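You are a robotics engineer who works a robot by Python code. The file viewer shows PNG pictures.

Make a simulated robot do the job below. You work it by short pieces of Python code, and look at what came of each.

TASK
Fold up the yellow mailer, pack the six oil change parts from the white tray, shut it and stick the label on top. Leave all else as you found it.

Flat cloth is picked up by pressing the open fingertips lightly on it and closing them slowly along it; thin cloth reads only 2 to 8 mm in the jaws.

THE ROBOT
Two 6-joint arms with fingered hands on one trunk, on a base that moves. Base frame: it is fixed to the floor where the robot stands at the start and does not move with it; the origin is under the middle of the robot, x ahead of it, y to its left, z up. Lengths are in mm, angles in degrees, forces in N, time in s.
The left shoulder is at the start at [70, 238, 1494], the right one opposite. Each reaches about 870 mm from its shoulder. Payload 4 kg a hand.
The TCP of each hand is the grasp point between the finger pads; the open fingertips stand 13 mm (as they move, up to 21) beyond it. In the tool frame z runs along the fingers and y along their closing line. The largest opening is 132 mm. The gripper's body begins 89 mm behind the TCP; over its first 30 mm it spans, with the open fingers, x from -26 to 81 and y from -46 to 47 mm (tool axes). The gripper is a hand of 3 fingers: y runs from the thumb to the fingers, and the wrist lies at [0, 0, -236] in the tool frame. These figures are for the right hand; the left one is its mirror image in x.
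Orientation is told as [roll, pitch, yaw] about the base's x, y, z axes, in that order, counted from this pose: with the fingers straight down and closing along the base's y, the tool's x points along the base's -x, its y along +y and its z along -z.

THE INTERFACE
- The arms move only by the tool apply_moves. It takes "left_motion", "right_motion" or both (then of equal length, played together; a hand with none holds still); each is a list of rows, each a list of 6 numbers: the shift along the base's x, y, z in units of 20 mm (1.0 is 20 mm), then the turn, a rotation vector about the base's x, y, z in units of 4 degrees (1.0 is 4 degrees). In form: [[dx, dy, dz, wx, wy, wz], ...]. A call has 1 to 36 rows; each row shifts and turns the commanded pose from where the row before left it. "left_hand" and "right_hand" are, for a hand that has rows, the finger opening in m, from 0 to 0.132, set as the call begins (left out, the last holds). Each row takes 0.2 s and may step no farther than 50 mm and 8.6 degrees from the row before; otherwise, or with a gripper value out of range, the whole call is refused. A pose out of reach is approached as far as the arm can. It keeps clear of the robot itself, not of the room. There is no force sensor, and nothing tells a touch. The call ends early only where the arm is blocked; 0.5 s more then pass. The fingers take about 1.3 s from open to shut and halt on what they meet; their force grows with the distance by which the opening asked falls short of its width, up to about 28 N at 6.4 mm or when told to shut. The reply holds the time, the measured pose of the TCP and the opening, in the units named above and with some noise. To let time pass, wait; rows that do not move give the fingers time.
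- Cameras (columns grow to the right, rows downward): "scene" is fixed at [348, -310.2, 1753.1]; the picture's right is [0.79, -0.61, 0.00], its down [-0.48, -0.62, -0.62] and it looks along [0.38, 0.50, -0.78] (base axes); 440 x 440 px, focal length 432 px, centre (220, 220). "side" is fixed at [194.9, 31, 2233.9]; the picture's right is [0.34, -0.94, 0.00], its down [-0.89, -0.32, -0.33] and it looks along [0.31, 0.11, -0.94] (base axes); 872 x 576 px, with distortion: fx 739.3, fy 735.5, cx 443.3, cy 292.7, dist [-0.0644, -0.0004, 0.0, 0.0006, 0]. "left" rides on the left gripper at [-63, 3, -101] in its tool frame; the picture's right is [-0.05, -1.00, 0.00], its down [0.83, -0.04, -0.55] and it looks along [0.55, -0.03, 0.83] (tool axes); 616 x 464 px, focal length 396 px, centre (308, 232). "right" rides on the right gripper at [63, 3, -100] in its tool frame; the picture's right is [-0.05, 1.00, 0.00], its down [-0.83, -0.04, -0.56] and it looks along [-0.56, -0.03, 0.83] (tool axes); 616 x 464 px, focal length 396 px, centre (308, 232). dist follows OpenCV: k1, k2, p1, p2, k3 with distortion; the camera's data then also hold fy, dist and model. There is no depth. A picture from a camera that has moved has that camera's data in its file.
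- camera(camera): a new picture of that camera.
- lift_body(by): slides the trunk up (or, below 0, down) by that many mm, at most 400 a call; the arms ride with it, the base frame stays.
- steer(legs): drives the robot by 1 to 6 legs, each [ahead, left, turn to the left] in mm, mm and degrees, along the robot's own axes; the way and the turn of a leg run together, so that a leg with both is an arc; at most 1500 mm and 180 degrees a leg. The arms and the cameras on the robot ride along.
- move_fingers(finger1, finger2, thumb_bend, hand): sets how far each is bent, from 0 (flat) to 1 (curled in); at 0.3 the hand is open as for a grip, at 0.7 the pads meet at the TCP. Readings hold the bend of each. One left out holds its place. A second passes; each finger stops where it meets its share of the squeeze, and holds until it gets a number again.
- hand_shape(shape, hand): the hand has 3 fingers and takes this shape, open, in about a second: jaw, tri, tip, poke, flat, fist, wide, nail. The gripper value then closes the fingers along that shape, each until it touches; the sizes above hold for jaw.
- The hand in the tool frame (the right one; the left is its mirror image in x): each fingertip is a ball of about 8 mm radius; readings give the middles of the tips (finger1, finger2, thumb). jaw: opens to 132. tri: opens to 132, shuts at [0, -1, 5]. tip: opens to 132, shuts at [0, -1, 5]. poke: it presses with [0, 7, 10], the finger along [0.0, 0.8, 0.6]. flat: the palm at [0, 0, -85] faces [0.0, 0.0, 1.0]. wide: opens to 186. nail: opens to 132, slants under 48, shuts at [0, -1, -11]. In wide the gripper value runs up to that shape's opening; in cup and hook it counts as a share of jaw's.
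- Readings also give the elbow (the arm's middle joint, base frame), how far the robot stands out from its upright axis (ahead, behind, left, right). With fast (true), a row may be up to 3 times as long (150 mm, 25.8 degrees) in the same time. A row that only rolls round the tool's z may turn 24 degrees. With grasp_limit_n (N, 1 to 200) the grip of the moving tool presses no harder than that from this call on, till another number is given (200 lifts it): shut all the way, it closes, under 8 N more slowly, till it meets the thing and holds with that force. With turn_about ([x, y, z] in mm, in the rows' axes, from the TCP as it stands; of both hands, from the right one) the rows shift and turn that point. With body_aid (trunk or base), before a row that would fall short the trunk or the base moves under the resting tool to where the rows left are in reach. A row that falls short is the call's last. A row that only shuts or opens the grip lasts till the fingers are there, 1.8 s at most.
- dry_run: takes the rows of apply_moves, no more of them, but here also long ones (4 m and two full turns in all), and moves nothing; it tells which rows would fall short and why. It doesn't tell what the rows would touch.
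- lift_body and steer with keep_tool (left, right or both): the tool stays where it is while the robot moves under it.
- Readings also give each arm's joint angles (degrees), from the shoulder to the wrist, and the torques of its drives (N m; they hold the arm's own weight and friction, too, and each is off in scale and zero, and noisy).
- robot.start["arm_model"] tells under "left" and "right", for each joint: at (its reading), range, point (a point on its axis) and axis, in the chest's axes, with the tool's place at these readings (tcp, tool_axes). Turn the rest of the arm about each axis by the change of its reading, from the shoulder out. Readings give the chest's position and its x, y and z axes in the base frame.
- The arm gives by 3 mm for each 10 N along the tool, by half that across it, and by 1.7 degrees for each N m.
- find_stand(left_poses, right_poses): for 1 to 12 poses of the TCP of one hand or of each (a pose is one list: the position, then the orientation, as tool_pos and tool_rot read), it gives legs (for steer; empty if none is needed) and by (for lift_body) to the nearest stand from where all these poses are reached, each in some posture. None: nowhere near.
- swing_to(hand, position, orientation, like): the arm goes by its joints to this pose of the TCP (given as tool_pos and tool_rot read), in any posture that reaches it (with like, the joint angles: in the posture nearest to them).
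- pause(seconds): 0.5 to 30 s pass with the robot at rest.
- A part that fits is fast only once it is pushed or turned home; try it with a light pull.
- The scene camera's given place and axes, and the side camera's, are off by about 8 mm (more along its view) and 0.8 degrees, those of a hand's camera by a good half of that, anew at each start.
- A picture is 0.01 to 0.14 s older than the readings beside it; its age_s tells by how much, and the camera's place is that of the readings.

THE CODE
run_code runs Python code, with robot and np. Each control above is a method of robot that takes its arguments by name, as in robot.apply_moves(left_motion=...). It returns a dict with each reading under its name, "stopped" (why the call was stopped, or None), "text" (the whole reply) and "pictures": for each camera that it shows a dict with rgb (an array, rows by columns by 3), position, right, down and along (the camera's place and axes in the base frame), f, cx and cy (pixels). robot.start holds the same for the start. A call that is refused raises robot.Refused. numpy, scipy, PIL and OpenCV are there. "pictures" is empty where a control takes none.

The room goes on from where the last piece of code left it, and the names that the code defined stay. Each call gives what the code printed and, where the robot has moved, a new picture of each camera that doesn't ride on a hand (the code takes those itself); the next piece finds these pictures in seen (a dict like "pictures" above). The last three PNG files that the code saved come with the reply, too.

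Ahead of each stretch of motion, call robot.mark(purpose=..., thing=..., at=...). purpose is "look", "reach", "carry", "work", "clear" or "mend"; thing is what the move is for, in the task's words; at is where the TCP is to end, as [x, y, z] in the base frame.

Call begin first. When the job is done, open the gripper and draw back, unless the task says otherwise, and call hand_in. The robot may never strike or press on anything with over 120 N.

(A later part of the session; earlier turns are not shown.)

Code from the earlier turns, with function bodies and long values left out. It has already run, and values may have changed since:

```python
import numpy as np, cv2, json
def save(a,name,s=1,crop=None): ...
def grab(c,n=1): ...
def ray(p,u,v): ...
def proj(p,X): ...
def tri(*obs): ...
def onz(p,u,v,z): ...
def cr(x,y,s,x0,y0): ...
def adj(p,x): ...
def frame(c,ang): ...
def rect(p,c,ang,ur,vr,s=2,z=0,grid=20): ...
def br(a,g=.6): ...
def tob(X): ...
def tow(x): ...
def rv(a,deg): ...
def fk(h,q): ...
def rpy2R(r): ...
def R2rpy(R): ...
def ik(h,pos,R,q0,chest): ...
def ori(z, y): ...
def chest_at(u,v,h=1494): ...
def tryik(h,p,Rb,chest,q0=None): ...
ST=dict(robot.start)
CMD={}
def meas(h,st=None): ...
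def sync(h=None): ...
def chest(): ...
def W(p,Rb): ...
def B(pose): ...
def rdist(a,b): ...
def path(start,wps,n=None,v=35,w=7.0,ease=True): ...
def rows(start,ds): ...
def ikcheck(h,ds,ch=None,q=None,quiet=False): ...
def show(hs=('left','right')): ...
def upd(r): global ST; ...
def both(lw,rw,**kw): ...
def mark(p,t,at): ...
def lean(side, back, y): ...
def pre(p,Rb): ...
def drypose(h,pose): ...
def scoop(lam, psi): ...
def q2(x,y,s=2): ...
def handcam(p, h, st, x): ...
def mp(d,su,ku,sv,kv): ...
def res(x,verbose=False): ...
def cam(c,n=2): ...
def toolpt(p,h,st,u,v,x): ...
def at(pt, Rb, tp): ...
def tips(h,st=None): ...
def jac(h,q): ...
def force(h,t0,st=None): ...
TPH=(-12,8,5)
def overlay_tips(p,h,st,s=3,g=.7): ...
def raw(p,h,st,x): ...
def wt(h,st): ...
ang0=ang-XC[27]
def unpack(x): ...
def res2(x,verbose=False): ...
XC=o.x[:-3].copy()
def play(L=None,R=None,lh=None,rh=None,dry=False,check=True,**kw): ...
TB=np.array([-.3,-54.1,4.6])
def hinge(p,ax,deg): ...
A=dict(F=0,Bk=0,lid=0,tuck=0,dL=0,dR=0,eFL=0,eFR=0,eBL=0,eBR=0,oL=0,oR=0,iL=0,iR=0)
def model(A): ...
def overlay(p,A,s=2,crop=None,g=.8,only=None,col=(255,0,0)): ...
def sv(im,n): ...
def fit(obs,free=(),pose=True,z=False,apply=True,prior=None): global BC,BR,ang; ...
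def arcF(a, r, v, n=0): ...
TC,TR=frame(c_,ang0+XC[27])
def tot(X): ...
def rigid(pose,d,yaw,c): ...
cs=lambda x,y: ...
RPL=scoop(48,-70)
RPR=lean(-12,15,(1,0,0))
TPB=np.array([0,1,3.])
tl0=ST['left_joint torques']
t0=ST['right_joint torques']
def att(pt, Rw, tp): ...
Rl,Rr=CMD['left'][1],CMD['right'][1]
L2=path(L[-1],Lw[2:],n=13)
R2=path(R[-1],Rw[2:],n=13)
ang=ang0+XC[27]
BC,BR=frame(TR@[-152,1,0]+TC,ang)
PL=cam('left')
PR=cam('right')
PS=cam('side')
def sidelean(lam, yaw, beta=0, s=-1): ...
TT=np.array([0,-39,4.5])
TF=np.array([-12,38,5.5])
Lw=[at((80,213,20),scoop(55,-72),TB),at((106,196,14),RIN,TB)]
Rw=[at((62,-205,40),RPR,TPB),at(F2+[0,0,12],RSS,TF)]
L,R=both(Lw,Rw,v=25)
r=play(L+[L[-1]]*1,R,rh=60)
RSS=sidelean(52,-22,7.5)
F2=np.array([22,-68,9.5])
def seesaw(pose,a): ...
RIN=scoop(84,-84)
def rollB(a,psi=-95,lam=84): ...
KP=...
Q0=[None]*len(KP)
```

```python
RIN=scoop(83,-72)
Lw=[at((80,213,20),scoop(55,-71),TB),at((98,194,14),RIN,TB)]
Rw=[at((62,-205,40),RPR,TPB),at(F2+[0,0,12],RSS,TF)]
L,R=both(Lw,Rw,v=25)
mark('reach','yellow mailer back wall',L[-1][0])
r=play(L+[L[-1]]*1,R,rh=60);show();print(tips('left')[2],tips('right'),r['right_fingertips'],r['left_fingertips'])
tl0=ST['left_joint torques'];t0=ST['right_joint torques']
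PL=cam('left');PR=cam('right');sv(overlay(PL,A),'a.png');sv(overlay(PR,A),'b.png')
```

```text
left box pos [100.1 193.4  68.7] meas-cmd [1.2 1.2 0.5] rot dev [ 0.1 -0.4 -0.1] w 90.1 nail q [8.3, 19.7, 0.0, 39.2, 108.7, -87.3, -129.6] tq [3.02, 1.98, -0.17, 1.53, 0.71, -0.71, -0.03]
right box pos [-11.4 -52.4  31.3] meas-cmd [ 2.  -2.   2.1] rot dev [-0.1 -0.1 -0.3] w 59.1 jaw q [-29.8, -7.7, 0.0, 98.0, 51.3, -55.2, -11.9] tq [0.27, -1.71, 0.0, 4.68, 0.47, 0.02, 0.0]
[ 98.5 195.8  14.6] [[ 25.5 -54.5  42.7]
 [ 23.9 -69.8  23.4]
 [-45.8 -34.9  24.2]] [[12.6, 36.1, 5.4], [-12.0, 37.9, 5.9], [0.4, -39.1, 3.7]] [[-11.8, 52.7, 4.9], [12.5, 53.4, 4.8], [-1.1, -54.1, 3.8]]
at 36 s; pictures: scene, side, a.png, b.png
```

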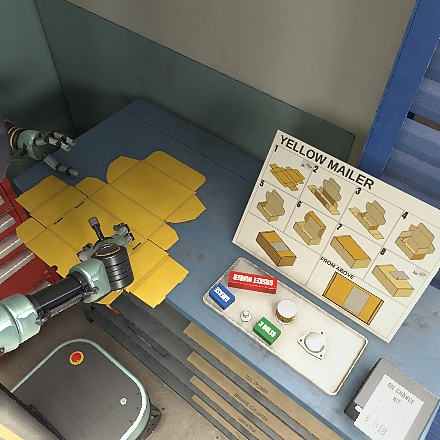

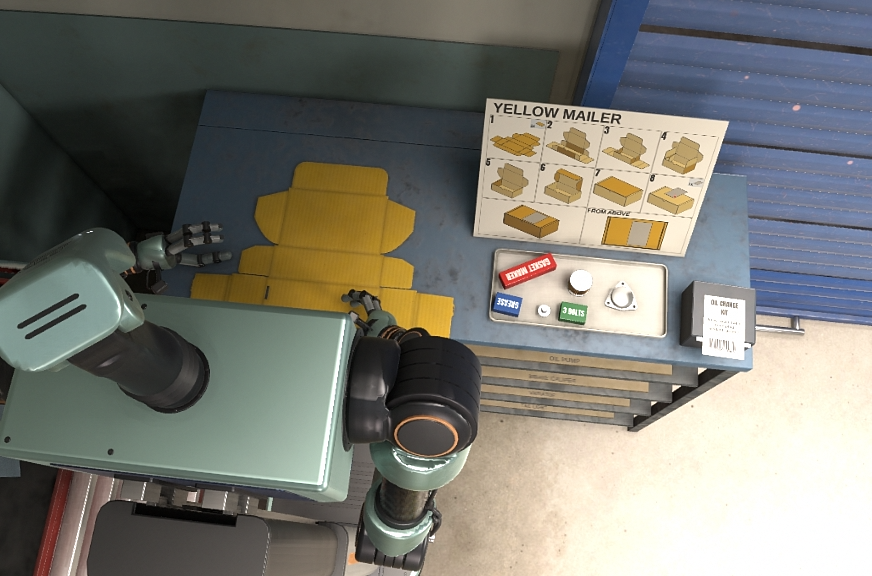

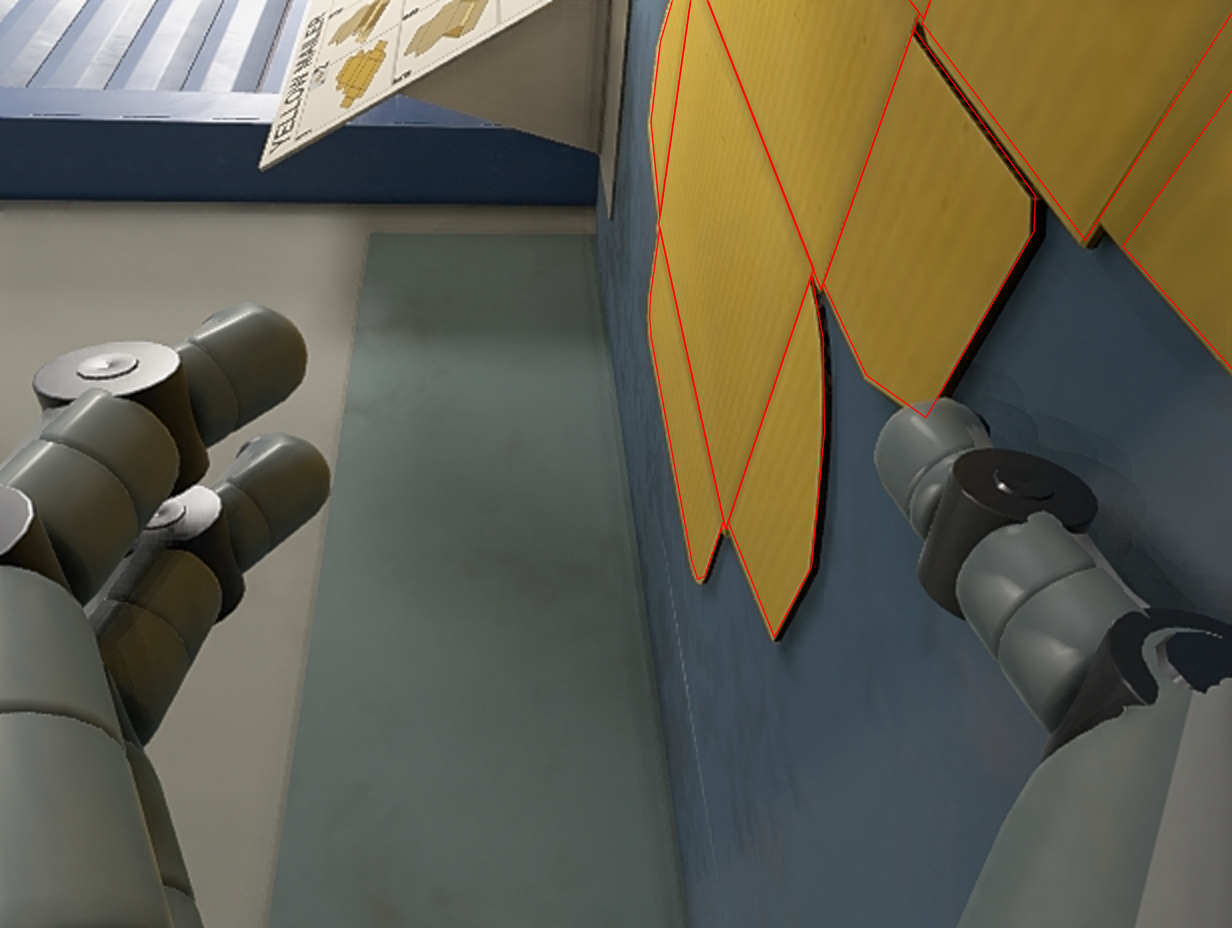

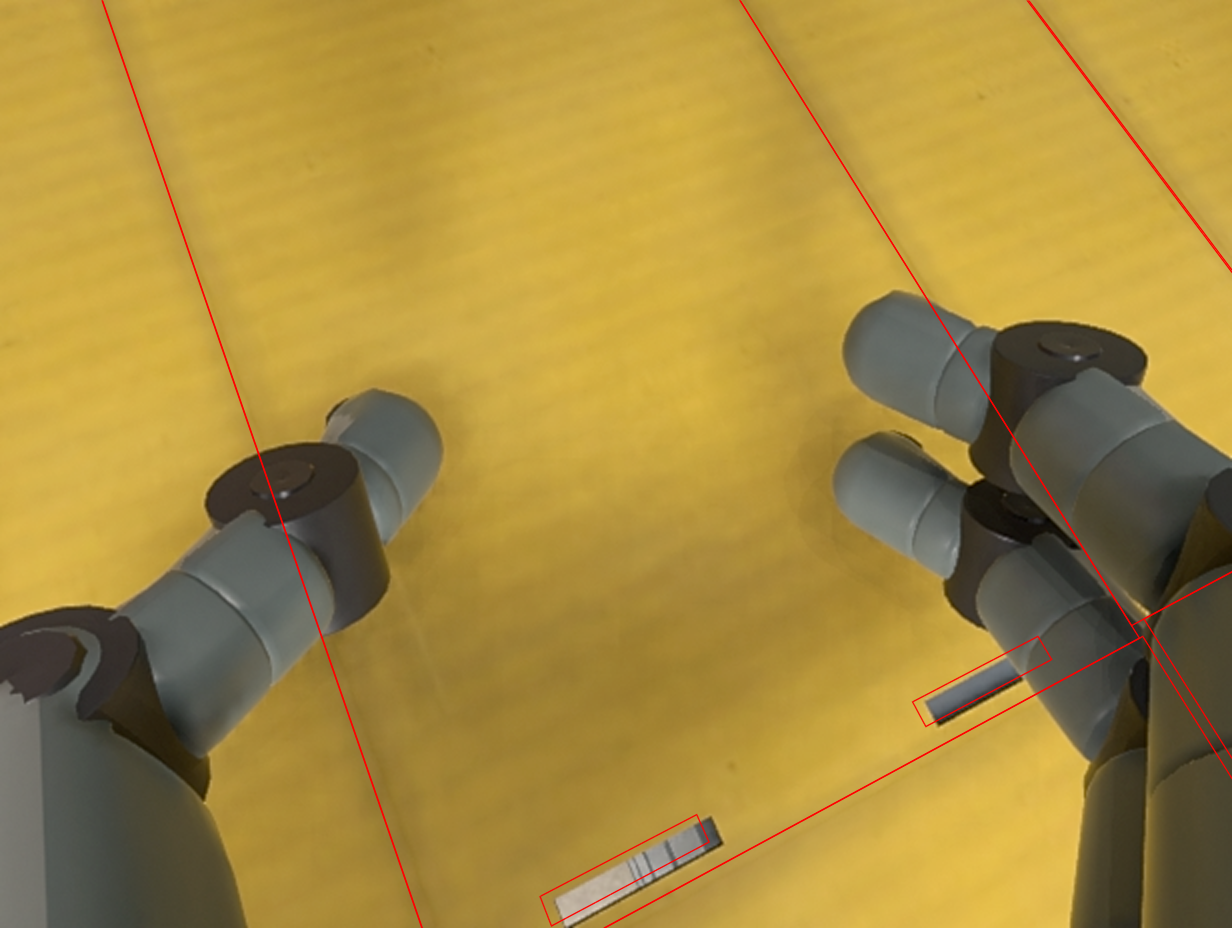

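```python
PH=at([20,-68,5.0],RSS,TF)
R=path(CMD['right'],[PH],v=7)+path(PH,[seesaw(PH,7),seesaw(PH,14)],v=10,w=3)
mark('work','yellow mailer',R[-1][0])
r=play(R=R);show(['right']);print(tips('right'),force('right',t0))
PL=cam('left');PR=cam('right');PS=cam('side');sv(overlay(PL,A),'a.png');sv(overlay(PS,A,4,(170,130,490,370)),'c.png')
```

```text
right box pos [-19.4 -51.2  19. ] meas-cmd [-0.4 -0.8  6.3] rot dev [ 0.5  0.1 -0.5] w 59.7 jaw q [-31.7, -6.5, 0.0, 90.5, 70.8, -45.8, -39.4] tq [-1.74, -0.15, 0.06, 1.96, -1.06, 1.32, -0.29]
[[ 13.6 -53.7  38.8]
 [ 16.7 -68.8  19.6]
 [-51.1 -33.5   4. ]] [-2.1  1.3 11.1]
at 39 s; pictures: scene, side, a.png, c.png
```

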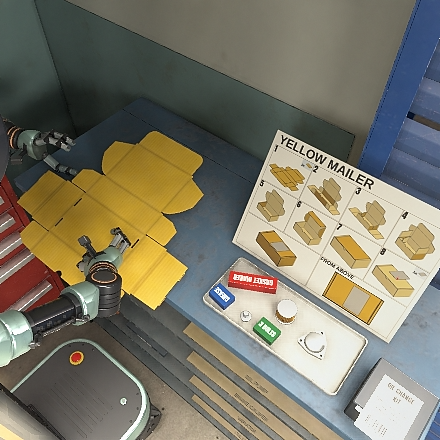

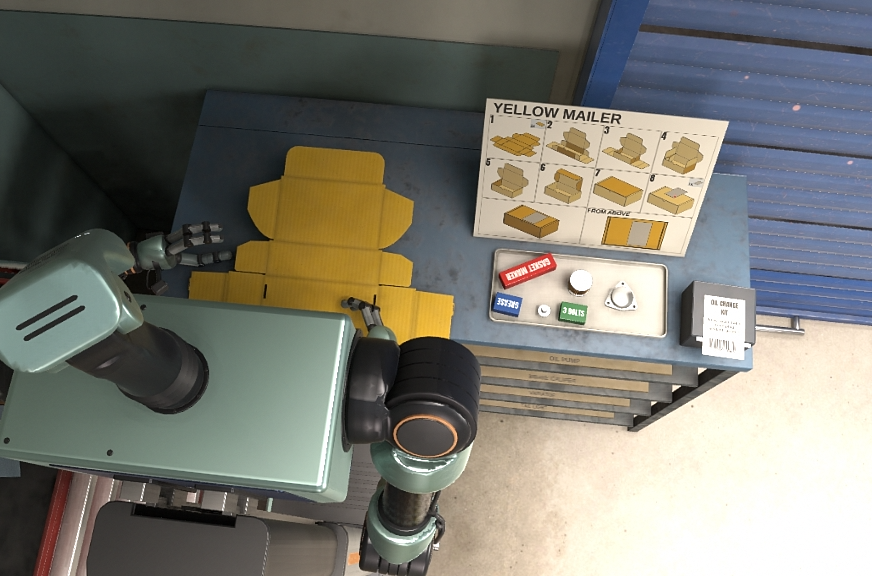

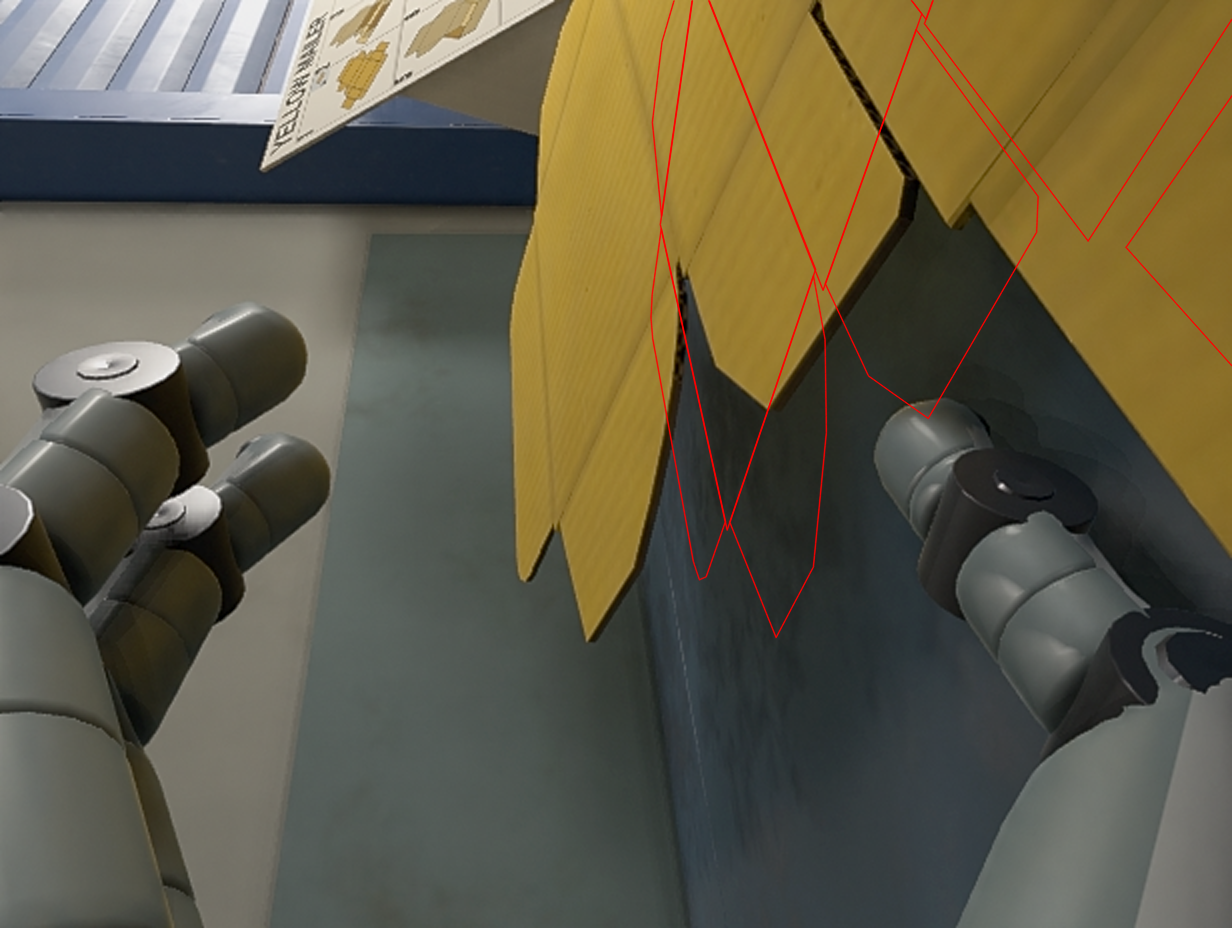

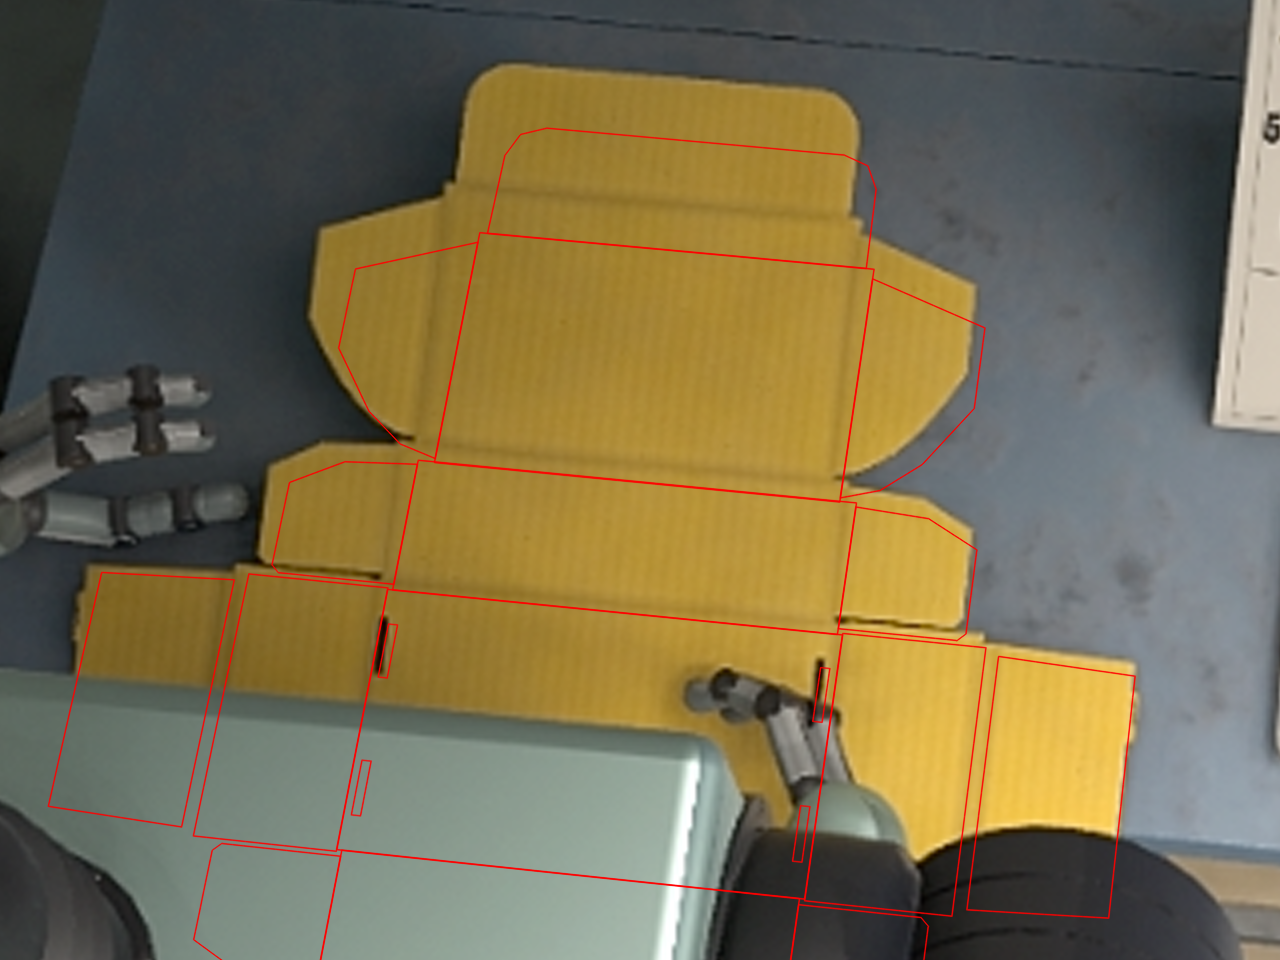

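```python
L=path(CMD['left'],[at((110,160,11),scoop(85,-78),TB),at((119,101,11),scoop(85,-86),TB)],v=18)
mark('reach','yellow mailer back wall',L[-1][0])
r=play(L);show(['left']);print(tips('left')[2],force('left',tl0))
PL=cam('left');sv(overlay(PL,A),'b.png')
tl0=ST['left_joint torques']
PH2=seesaw(at([20,-68,4.0],RSS,TF),-3)
R=path(CMD['right'],[seesaw(PH,7),PH2],v=10,w=3)
mark('work','yellow mailer back wall',L[-1][0])
r=play(R=R);show();print(tips('right'),force('right',t0),tips('left')[2],force('left',tl0))
A['Bk']=23
PL=cam('left');PR=cam('right');PS=cam('side');sv(overlay(PL,A),'a.png');sv(overlay(PS,A,4,(170,130,490,370)),'c.png')
```

```text
left rows 7 ik err 7.1 margin 9 maxstep 14 end q [  29.   10.    0.   11.   91.  -93. -140.] [(3, 3), (4, 4), (5, 6), (6, 7)]
left hand would fall short: row 4, 5, 6 (row 4: the arm is stretched; short by 8.0 mm and 1.0 degrees; the last pose is in reach with the trunk moved by -100.0 mm; with body_aid the robot looks for a place from which the rows are in reach)

Traceback (most recent call last):
  File "code36", line 4, in <module>
    r=play(L);show(['left']);print(tips('left')[2],force('left',tl0))
  File "code22", line 17, in play
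    if not ok: raise RuntimeError('out of reach, not moved')
               ^^^^^^^^^^^^^^^^^^^^^^^^^^^^^^^^^^^^^^^^^^^^^
RuntimeError: out of reach, not moved
at 39 s; pictures: scene, side
```

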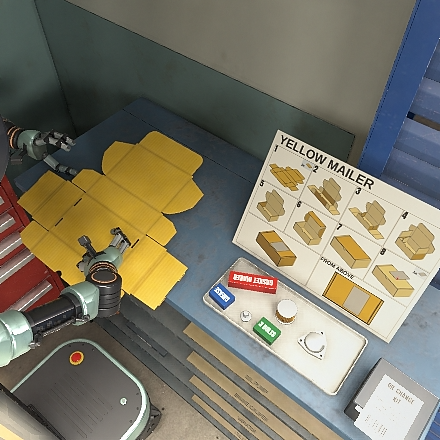

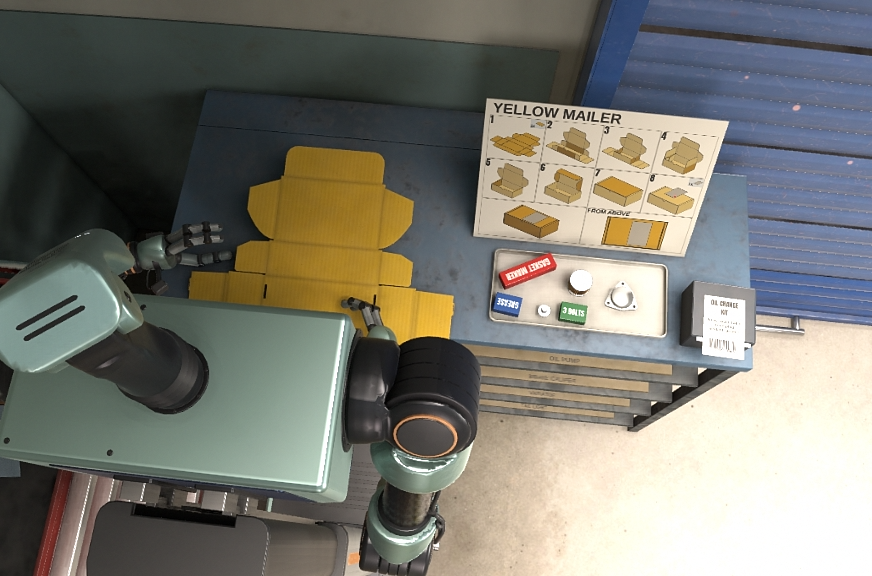

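```python
L=path(CMD['left'],[at((108,160,11),scoop(84,-75),TB),at((119,101,11),scoop(84,-79),TB)],v=18)
mark('reach','yellow mailer back wall',L[-1][0])
r=play(L);show(['left']);print(tips('left')[2],force('left',tl0))
PL=cam('left');sv(overlay(PL,A),'b.png')
PH2=seesaw(at([20,-68,4.0],RSS,TF),-3)
R=path(CMD['right'],[seesaw(PH,7),PH2],v=10,w=3)
mark('work','yellow mailer back wall',L[-1][0])
r=play(R=R);show();print(tips('right'),force('right',t0),tips('left')[2],force('left',tl0))
A['Bk']=23
PL=cam('left');PR=cam('right');PS=cam('side');sv(overlay(PL,A),'a.png');sv(overlay(PS,A,4,(170,130,490,370)),'c.png')
```

```text
left box pos [119.9 101.6  65.2] meas-cmd [ 0.4  1.6 -0.1] rot dev [-0.4 -0.1 -0.2] w 90.1 nail q [17.2, 10.6, 0.0, 30.1, 98.0, -87.8, -131.7] tq [9.01, 1.59, -0.1, 4.16, 0.71, -0.8, -0.01]
[119.8 101.8  11.5] [-3.7  0.9 -2.8]
left box pos [119.5 101.4  64.8] meas-cmd [ 0.   1.4 -0.5] rot dev [-0.4 -0.1 -0.1] w 90.8 nail q [17.0, 10.6, 0.0, 30.4, 98.0, -87.7, -131.6] tq [9.99, 1.37, -0.18, 4.63, 1.17, -1.84, 0.04]
right box pos [-12.6 -52.2  19.9] meas-cmd [ 2.  -1.8  8.3] rot dev [ 0.2 -1.2 -0.3] w 60.1 jaw q [-28.1, -6.9, 0.0, 95.2, 51.7, -55.5, -10.8] tq [-2.96, 1.03, -0.3, -1.08, -1.83, 0.38, 0.3]
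[[ 24.6 -54.3  30. ]
 [ 21.7 -70.1  10.8]
 [-47.5 -34.3  12.9]] [-1.2 -0.8 16.6] [119.7 102.9   7.8] [-1.8  0.3 -7.4]
at 43 s; pictures: scene, side, b.png, a.png, c.png
```

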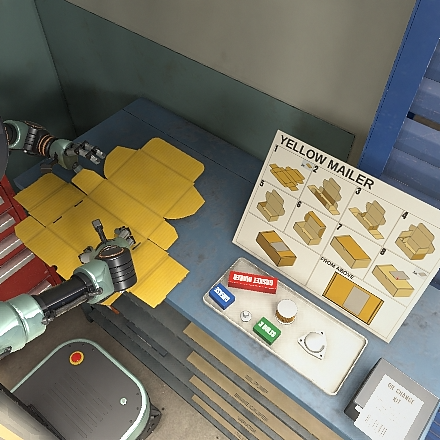

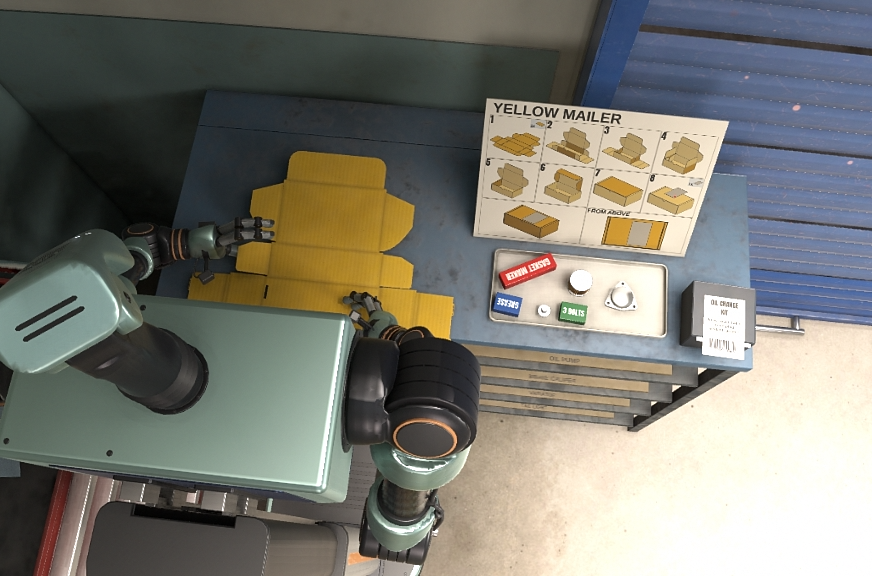

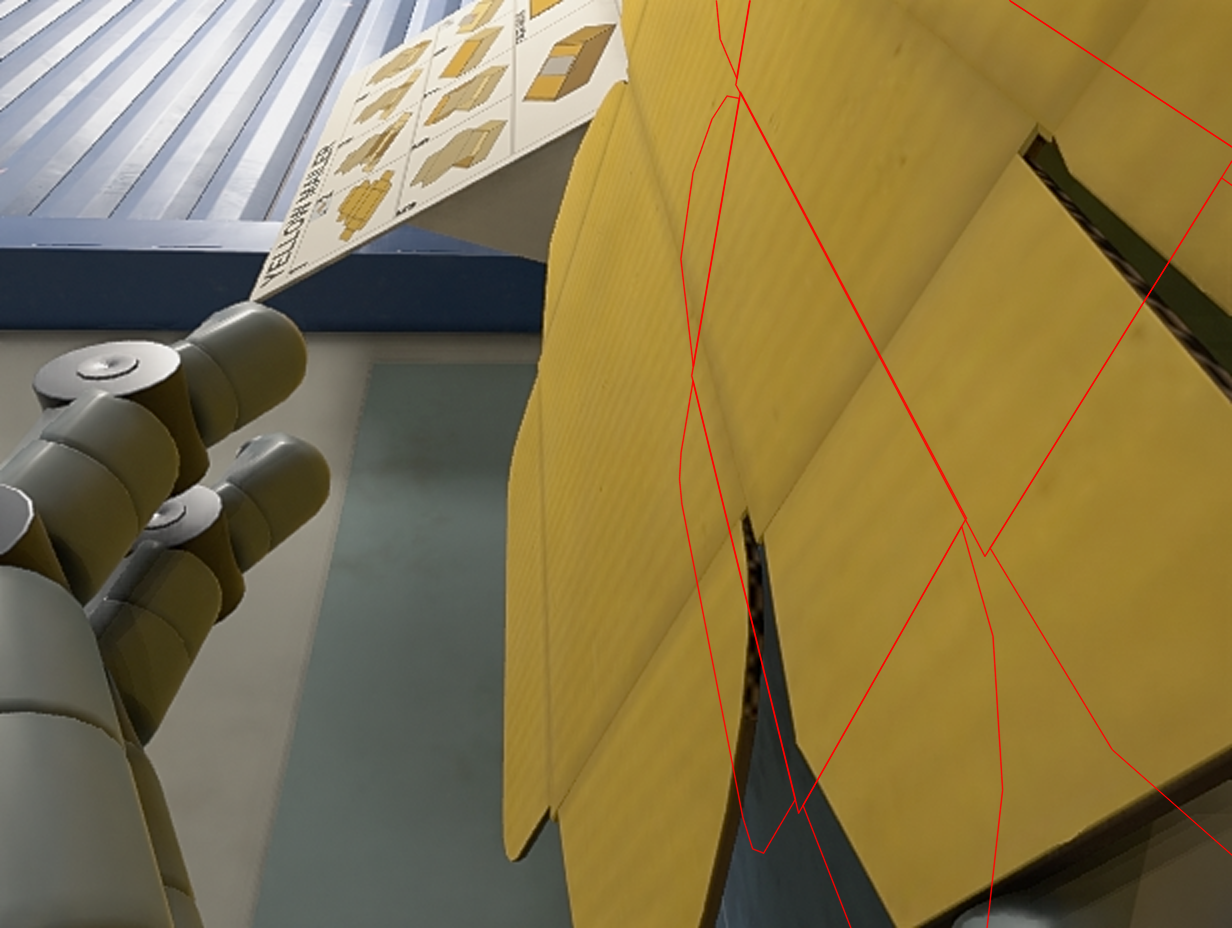

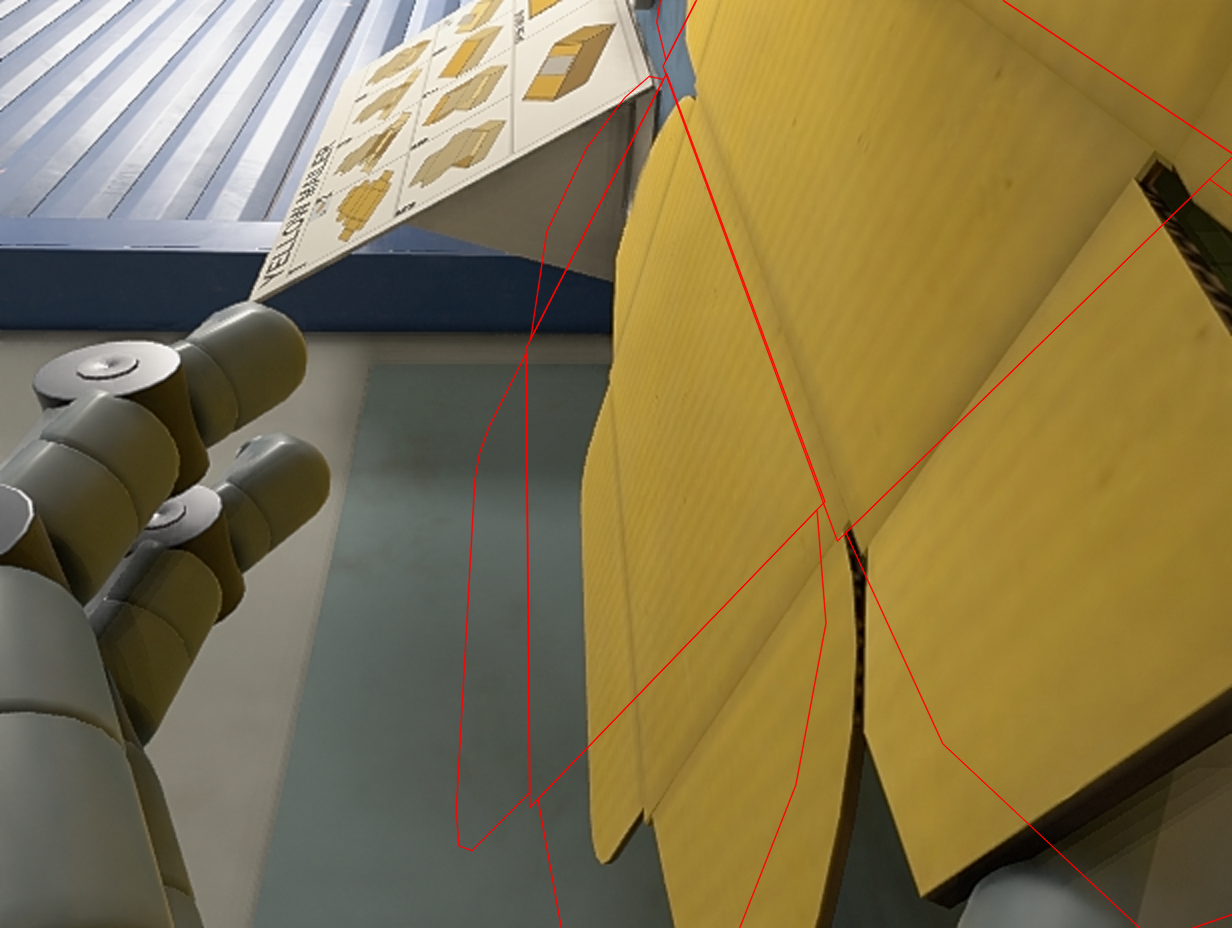

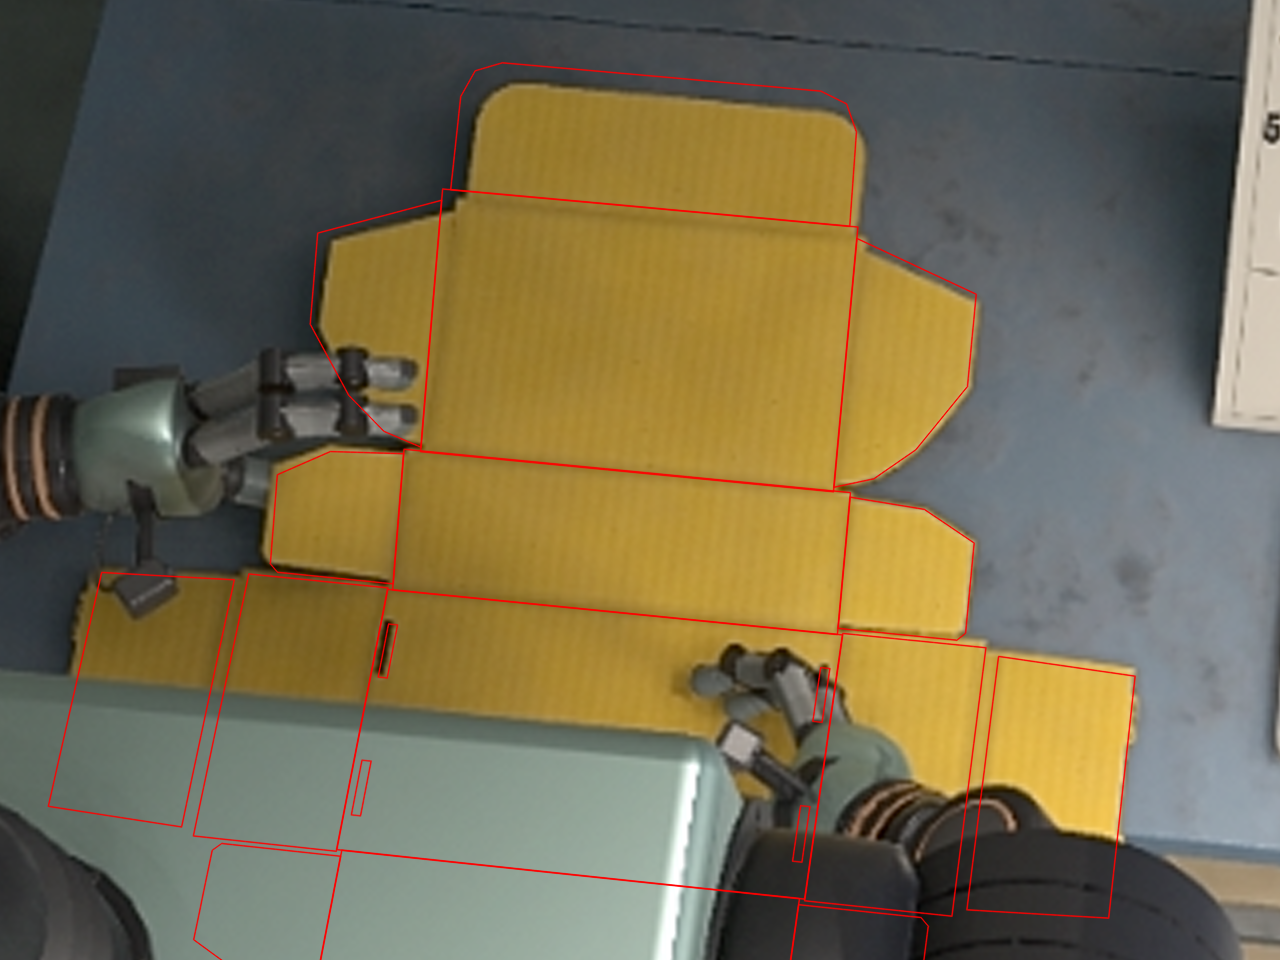

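```python
_model=model
A.update(pitch=0,roll=0,dz=0)
def model(A):
    M,T=_model(A);G=hinge((0,0,0),(0,-1,0),A.get('pitch',0))@hinge((0,0,0),(1,0,0),A.get('roll',0));G[2,3]+=A.get('dz',0)
    return {k:P@G[:3,:3].T+G[:3,3] for k,P in M.items()},{k:G@t for k,t in T.items()}
cs=lambda x,y:cr(x,y,4,170,130)
fit([(PL,'base',(66.7,110.3),q2(1158,156)),(PL,'Bk',(136.2,110.3),q2(866,558)),(PL,'eBL',(131.6,146.8),q2(864,733)),(PL,'eBL',(117.7,172.4),q2(919,894)),(PL,'lid',(264.5,102),q2(648,822)),(PL,'lid',(137,102),q2(849,524)),(PL,'lid',(137,-102),q2(692,97)),
(PS,'dL',(237.6,162),cs(331,241)),(PS,'dR',(237.6,-162),cs(978,300)),(PS,'eBR',(117.7,-172.4),cs(976,540)),(PS,'base',(35.1,106.8),cs(385,646)),(PS,'iR',(60.6,-256.3),cs(1136,669)),(PS,'iL',(60.6,256.3),cs(92,573))],free=('pitch','roll','dz','Bk','lid','eBL','oR'),apply=False)
TF=np.array([-12,58,5.5]);RH3=sidelean(58,-10,1.5);F3=np.array([42,-28,9.5])
print(RH3@(np.array([0,-59,5])-TF))
for dz in(16,-8):
    print(play(R=[at(F3+[0,0,dz],RH3,TF)],dry=True));ikcheck('right',[at(F3+[0,0,dz],RH3,TF)])
```

```text
base (66.7, 110.3) [ 0.3 -0.4]; Bk (136.2, 110.3) [-0.4  0.2]; eBL (131.6, 146.8) [ 0.6 -0.6]; eBL (117.7, 172.4) [-0.4  0.6]; lid (264.5, 102) [ 0.  -0.4]; lid (137, 102) [0.1 0.1]; lid (137, -102) [0.  0.4]; dL (237.6, 162) [ 0.7 -0.9]; dR (237.6, -162) [ 0.7 -0.5]; eBR (117.7, -172.4) [ 0.  -0.9]; base (35.1, 106.8) [ 0.3 -0.2]; iR (60.6, -256.3) [0. 0.]; iL (60.6, 256.3) [ 0.7 -1.8]; 
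shift [ 1.7 -0.9  0.5  0. ] {'pitch': 3.8, 'roll': 1.2, 'dz': 1.5, 'Bk': 6.6, 'lid': 0.1, 'eBL': 21.4, 'oR': -0.8}
[-114.4   26.2    7.4]
right rows 1 ik err 0.0 margin 2 maxstep 14 end q [-21.  -7.   0.  89.  55. -69. -14.] []
every row is in reach

True
right rows 1 ik err 0.0 margin 2 maxstep 14 end q [-21.  -7.   0.  89.  55. -69. -14.] []
right rows 1 ik err 0.0 margin 3 maxstep 12 end q [-18.  -7.   0.  83.  57. -67. -18.] []
every row is in reach

True
right rows 1 ik err 0.0 margin 3 maxstep 12 end q [-18.  -7.   0.  83.  57. -67. -18.] []
at 43 s; pictures: scene, side
```

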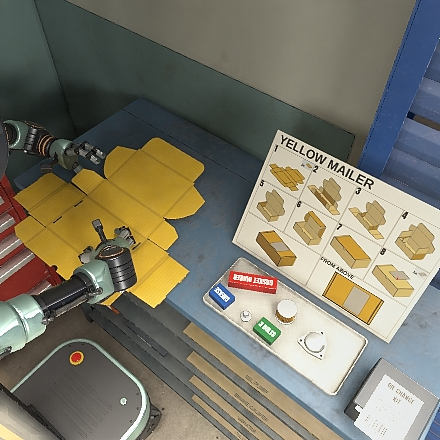

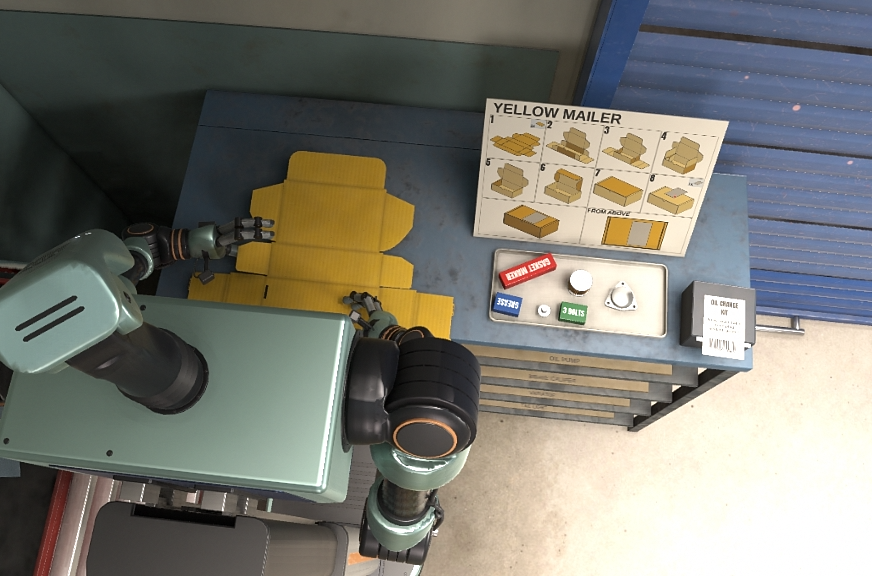

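```python
TF60=np.array([-12,38,5.5])
R=path(CMD['right'],[at([24,-66,24],RSS,TF60),at(F3+[0,0,17],RH3,TF)],v=10,w=3)
mark('reach','yellow mailer',at(F3,RH3,TF)[0])
r=play(R=R+[R[-1]],rh=100);show(['right']);print(tips('right'),r['right_fingertips'],force('left',tl0));t0=ST['right_joint torques']
PLa=cam('left');sv(overlay(PLa,A),'b.png')
R=path(CMD['right'],[at([42,-28,-.5],RH3,TF)],v=6)
r=play(R=R);show();print(tips('right'),force('right',t0),tips('left')[2],force('left',tl0))
A['Bk']=20;A['eBL']=20
PL=cam('left');PR=cam('right');PS=cam('side');sv(overlay(PL,A),'a.png');sv(overlay(PS,A,4,(170,130,490,370)),'c.png')
```

```text
right box pos [-15.6 -17.2  38.1] meas-cmd [-0.5 -1.   0.1] rot dev [ 0.1 -0.1 -0.3] w 102.6 jaw q [-21.5, -7.1, 0.0, 90.6, 55.6, -69.4, -14.4] tq [1.39, -2.86, -0.16, 5.07, 0.53, -0.05, -0.01]
[[ 43.3 -16.1  47. ]
 [ 42.3 -29.7  26.5]
 [-73.3  -3.7  34. ]] [[12.3, 58.0, 6.0], [-12.3, 58.9, 5.3], [-0.6, -59.3, 3.8]] [-3.2 -0.5 -2.8]
left box pos [119.4 100.9  63.8] meas-cmd [-0.1  0.9 -1.5] rot dev [-0.3 -0.2 -0.2] w 91.1 nail q [17.0, 10.5, 0.0, 30.5, 97.9, -87.6, -131.6] tq [9.33, 2.26, -0.15, 4.26, 1.11, -1.81, 0.09]
right box pos [-11.8 -17.2  18.9] meas-cmd [ 3.3 -1.   7.9] rot dev [ 0.4 -2.2 -0.3] w 101.4 jaw q [-19.5, -6.3, 0.0, 84.3, 58.8, -66.1, -20.2] tq [-1.7, 1.93, -0.16, -0.29, -1.95, 1.21, 0.78]
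[[ 46.8 -16.2  29.9]
 [ 44.5 -29.    9.9]
 [-69.3  -3.7  12.7]] [-0.9  2.1 15. ] [118.6 103.4   5.7] [-1.1 -1.1 -7.1]
at 47 s; pictures: scene, side, b.png, a.png, c.png
```

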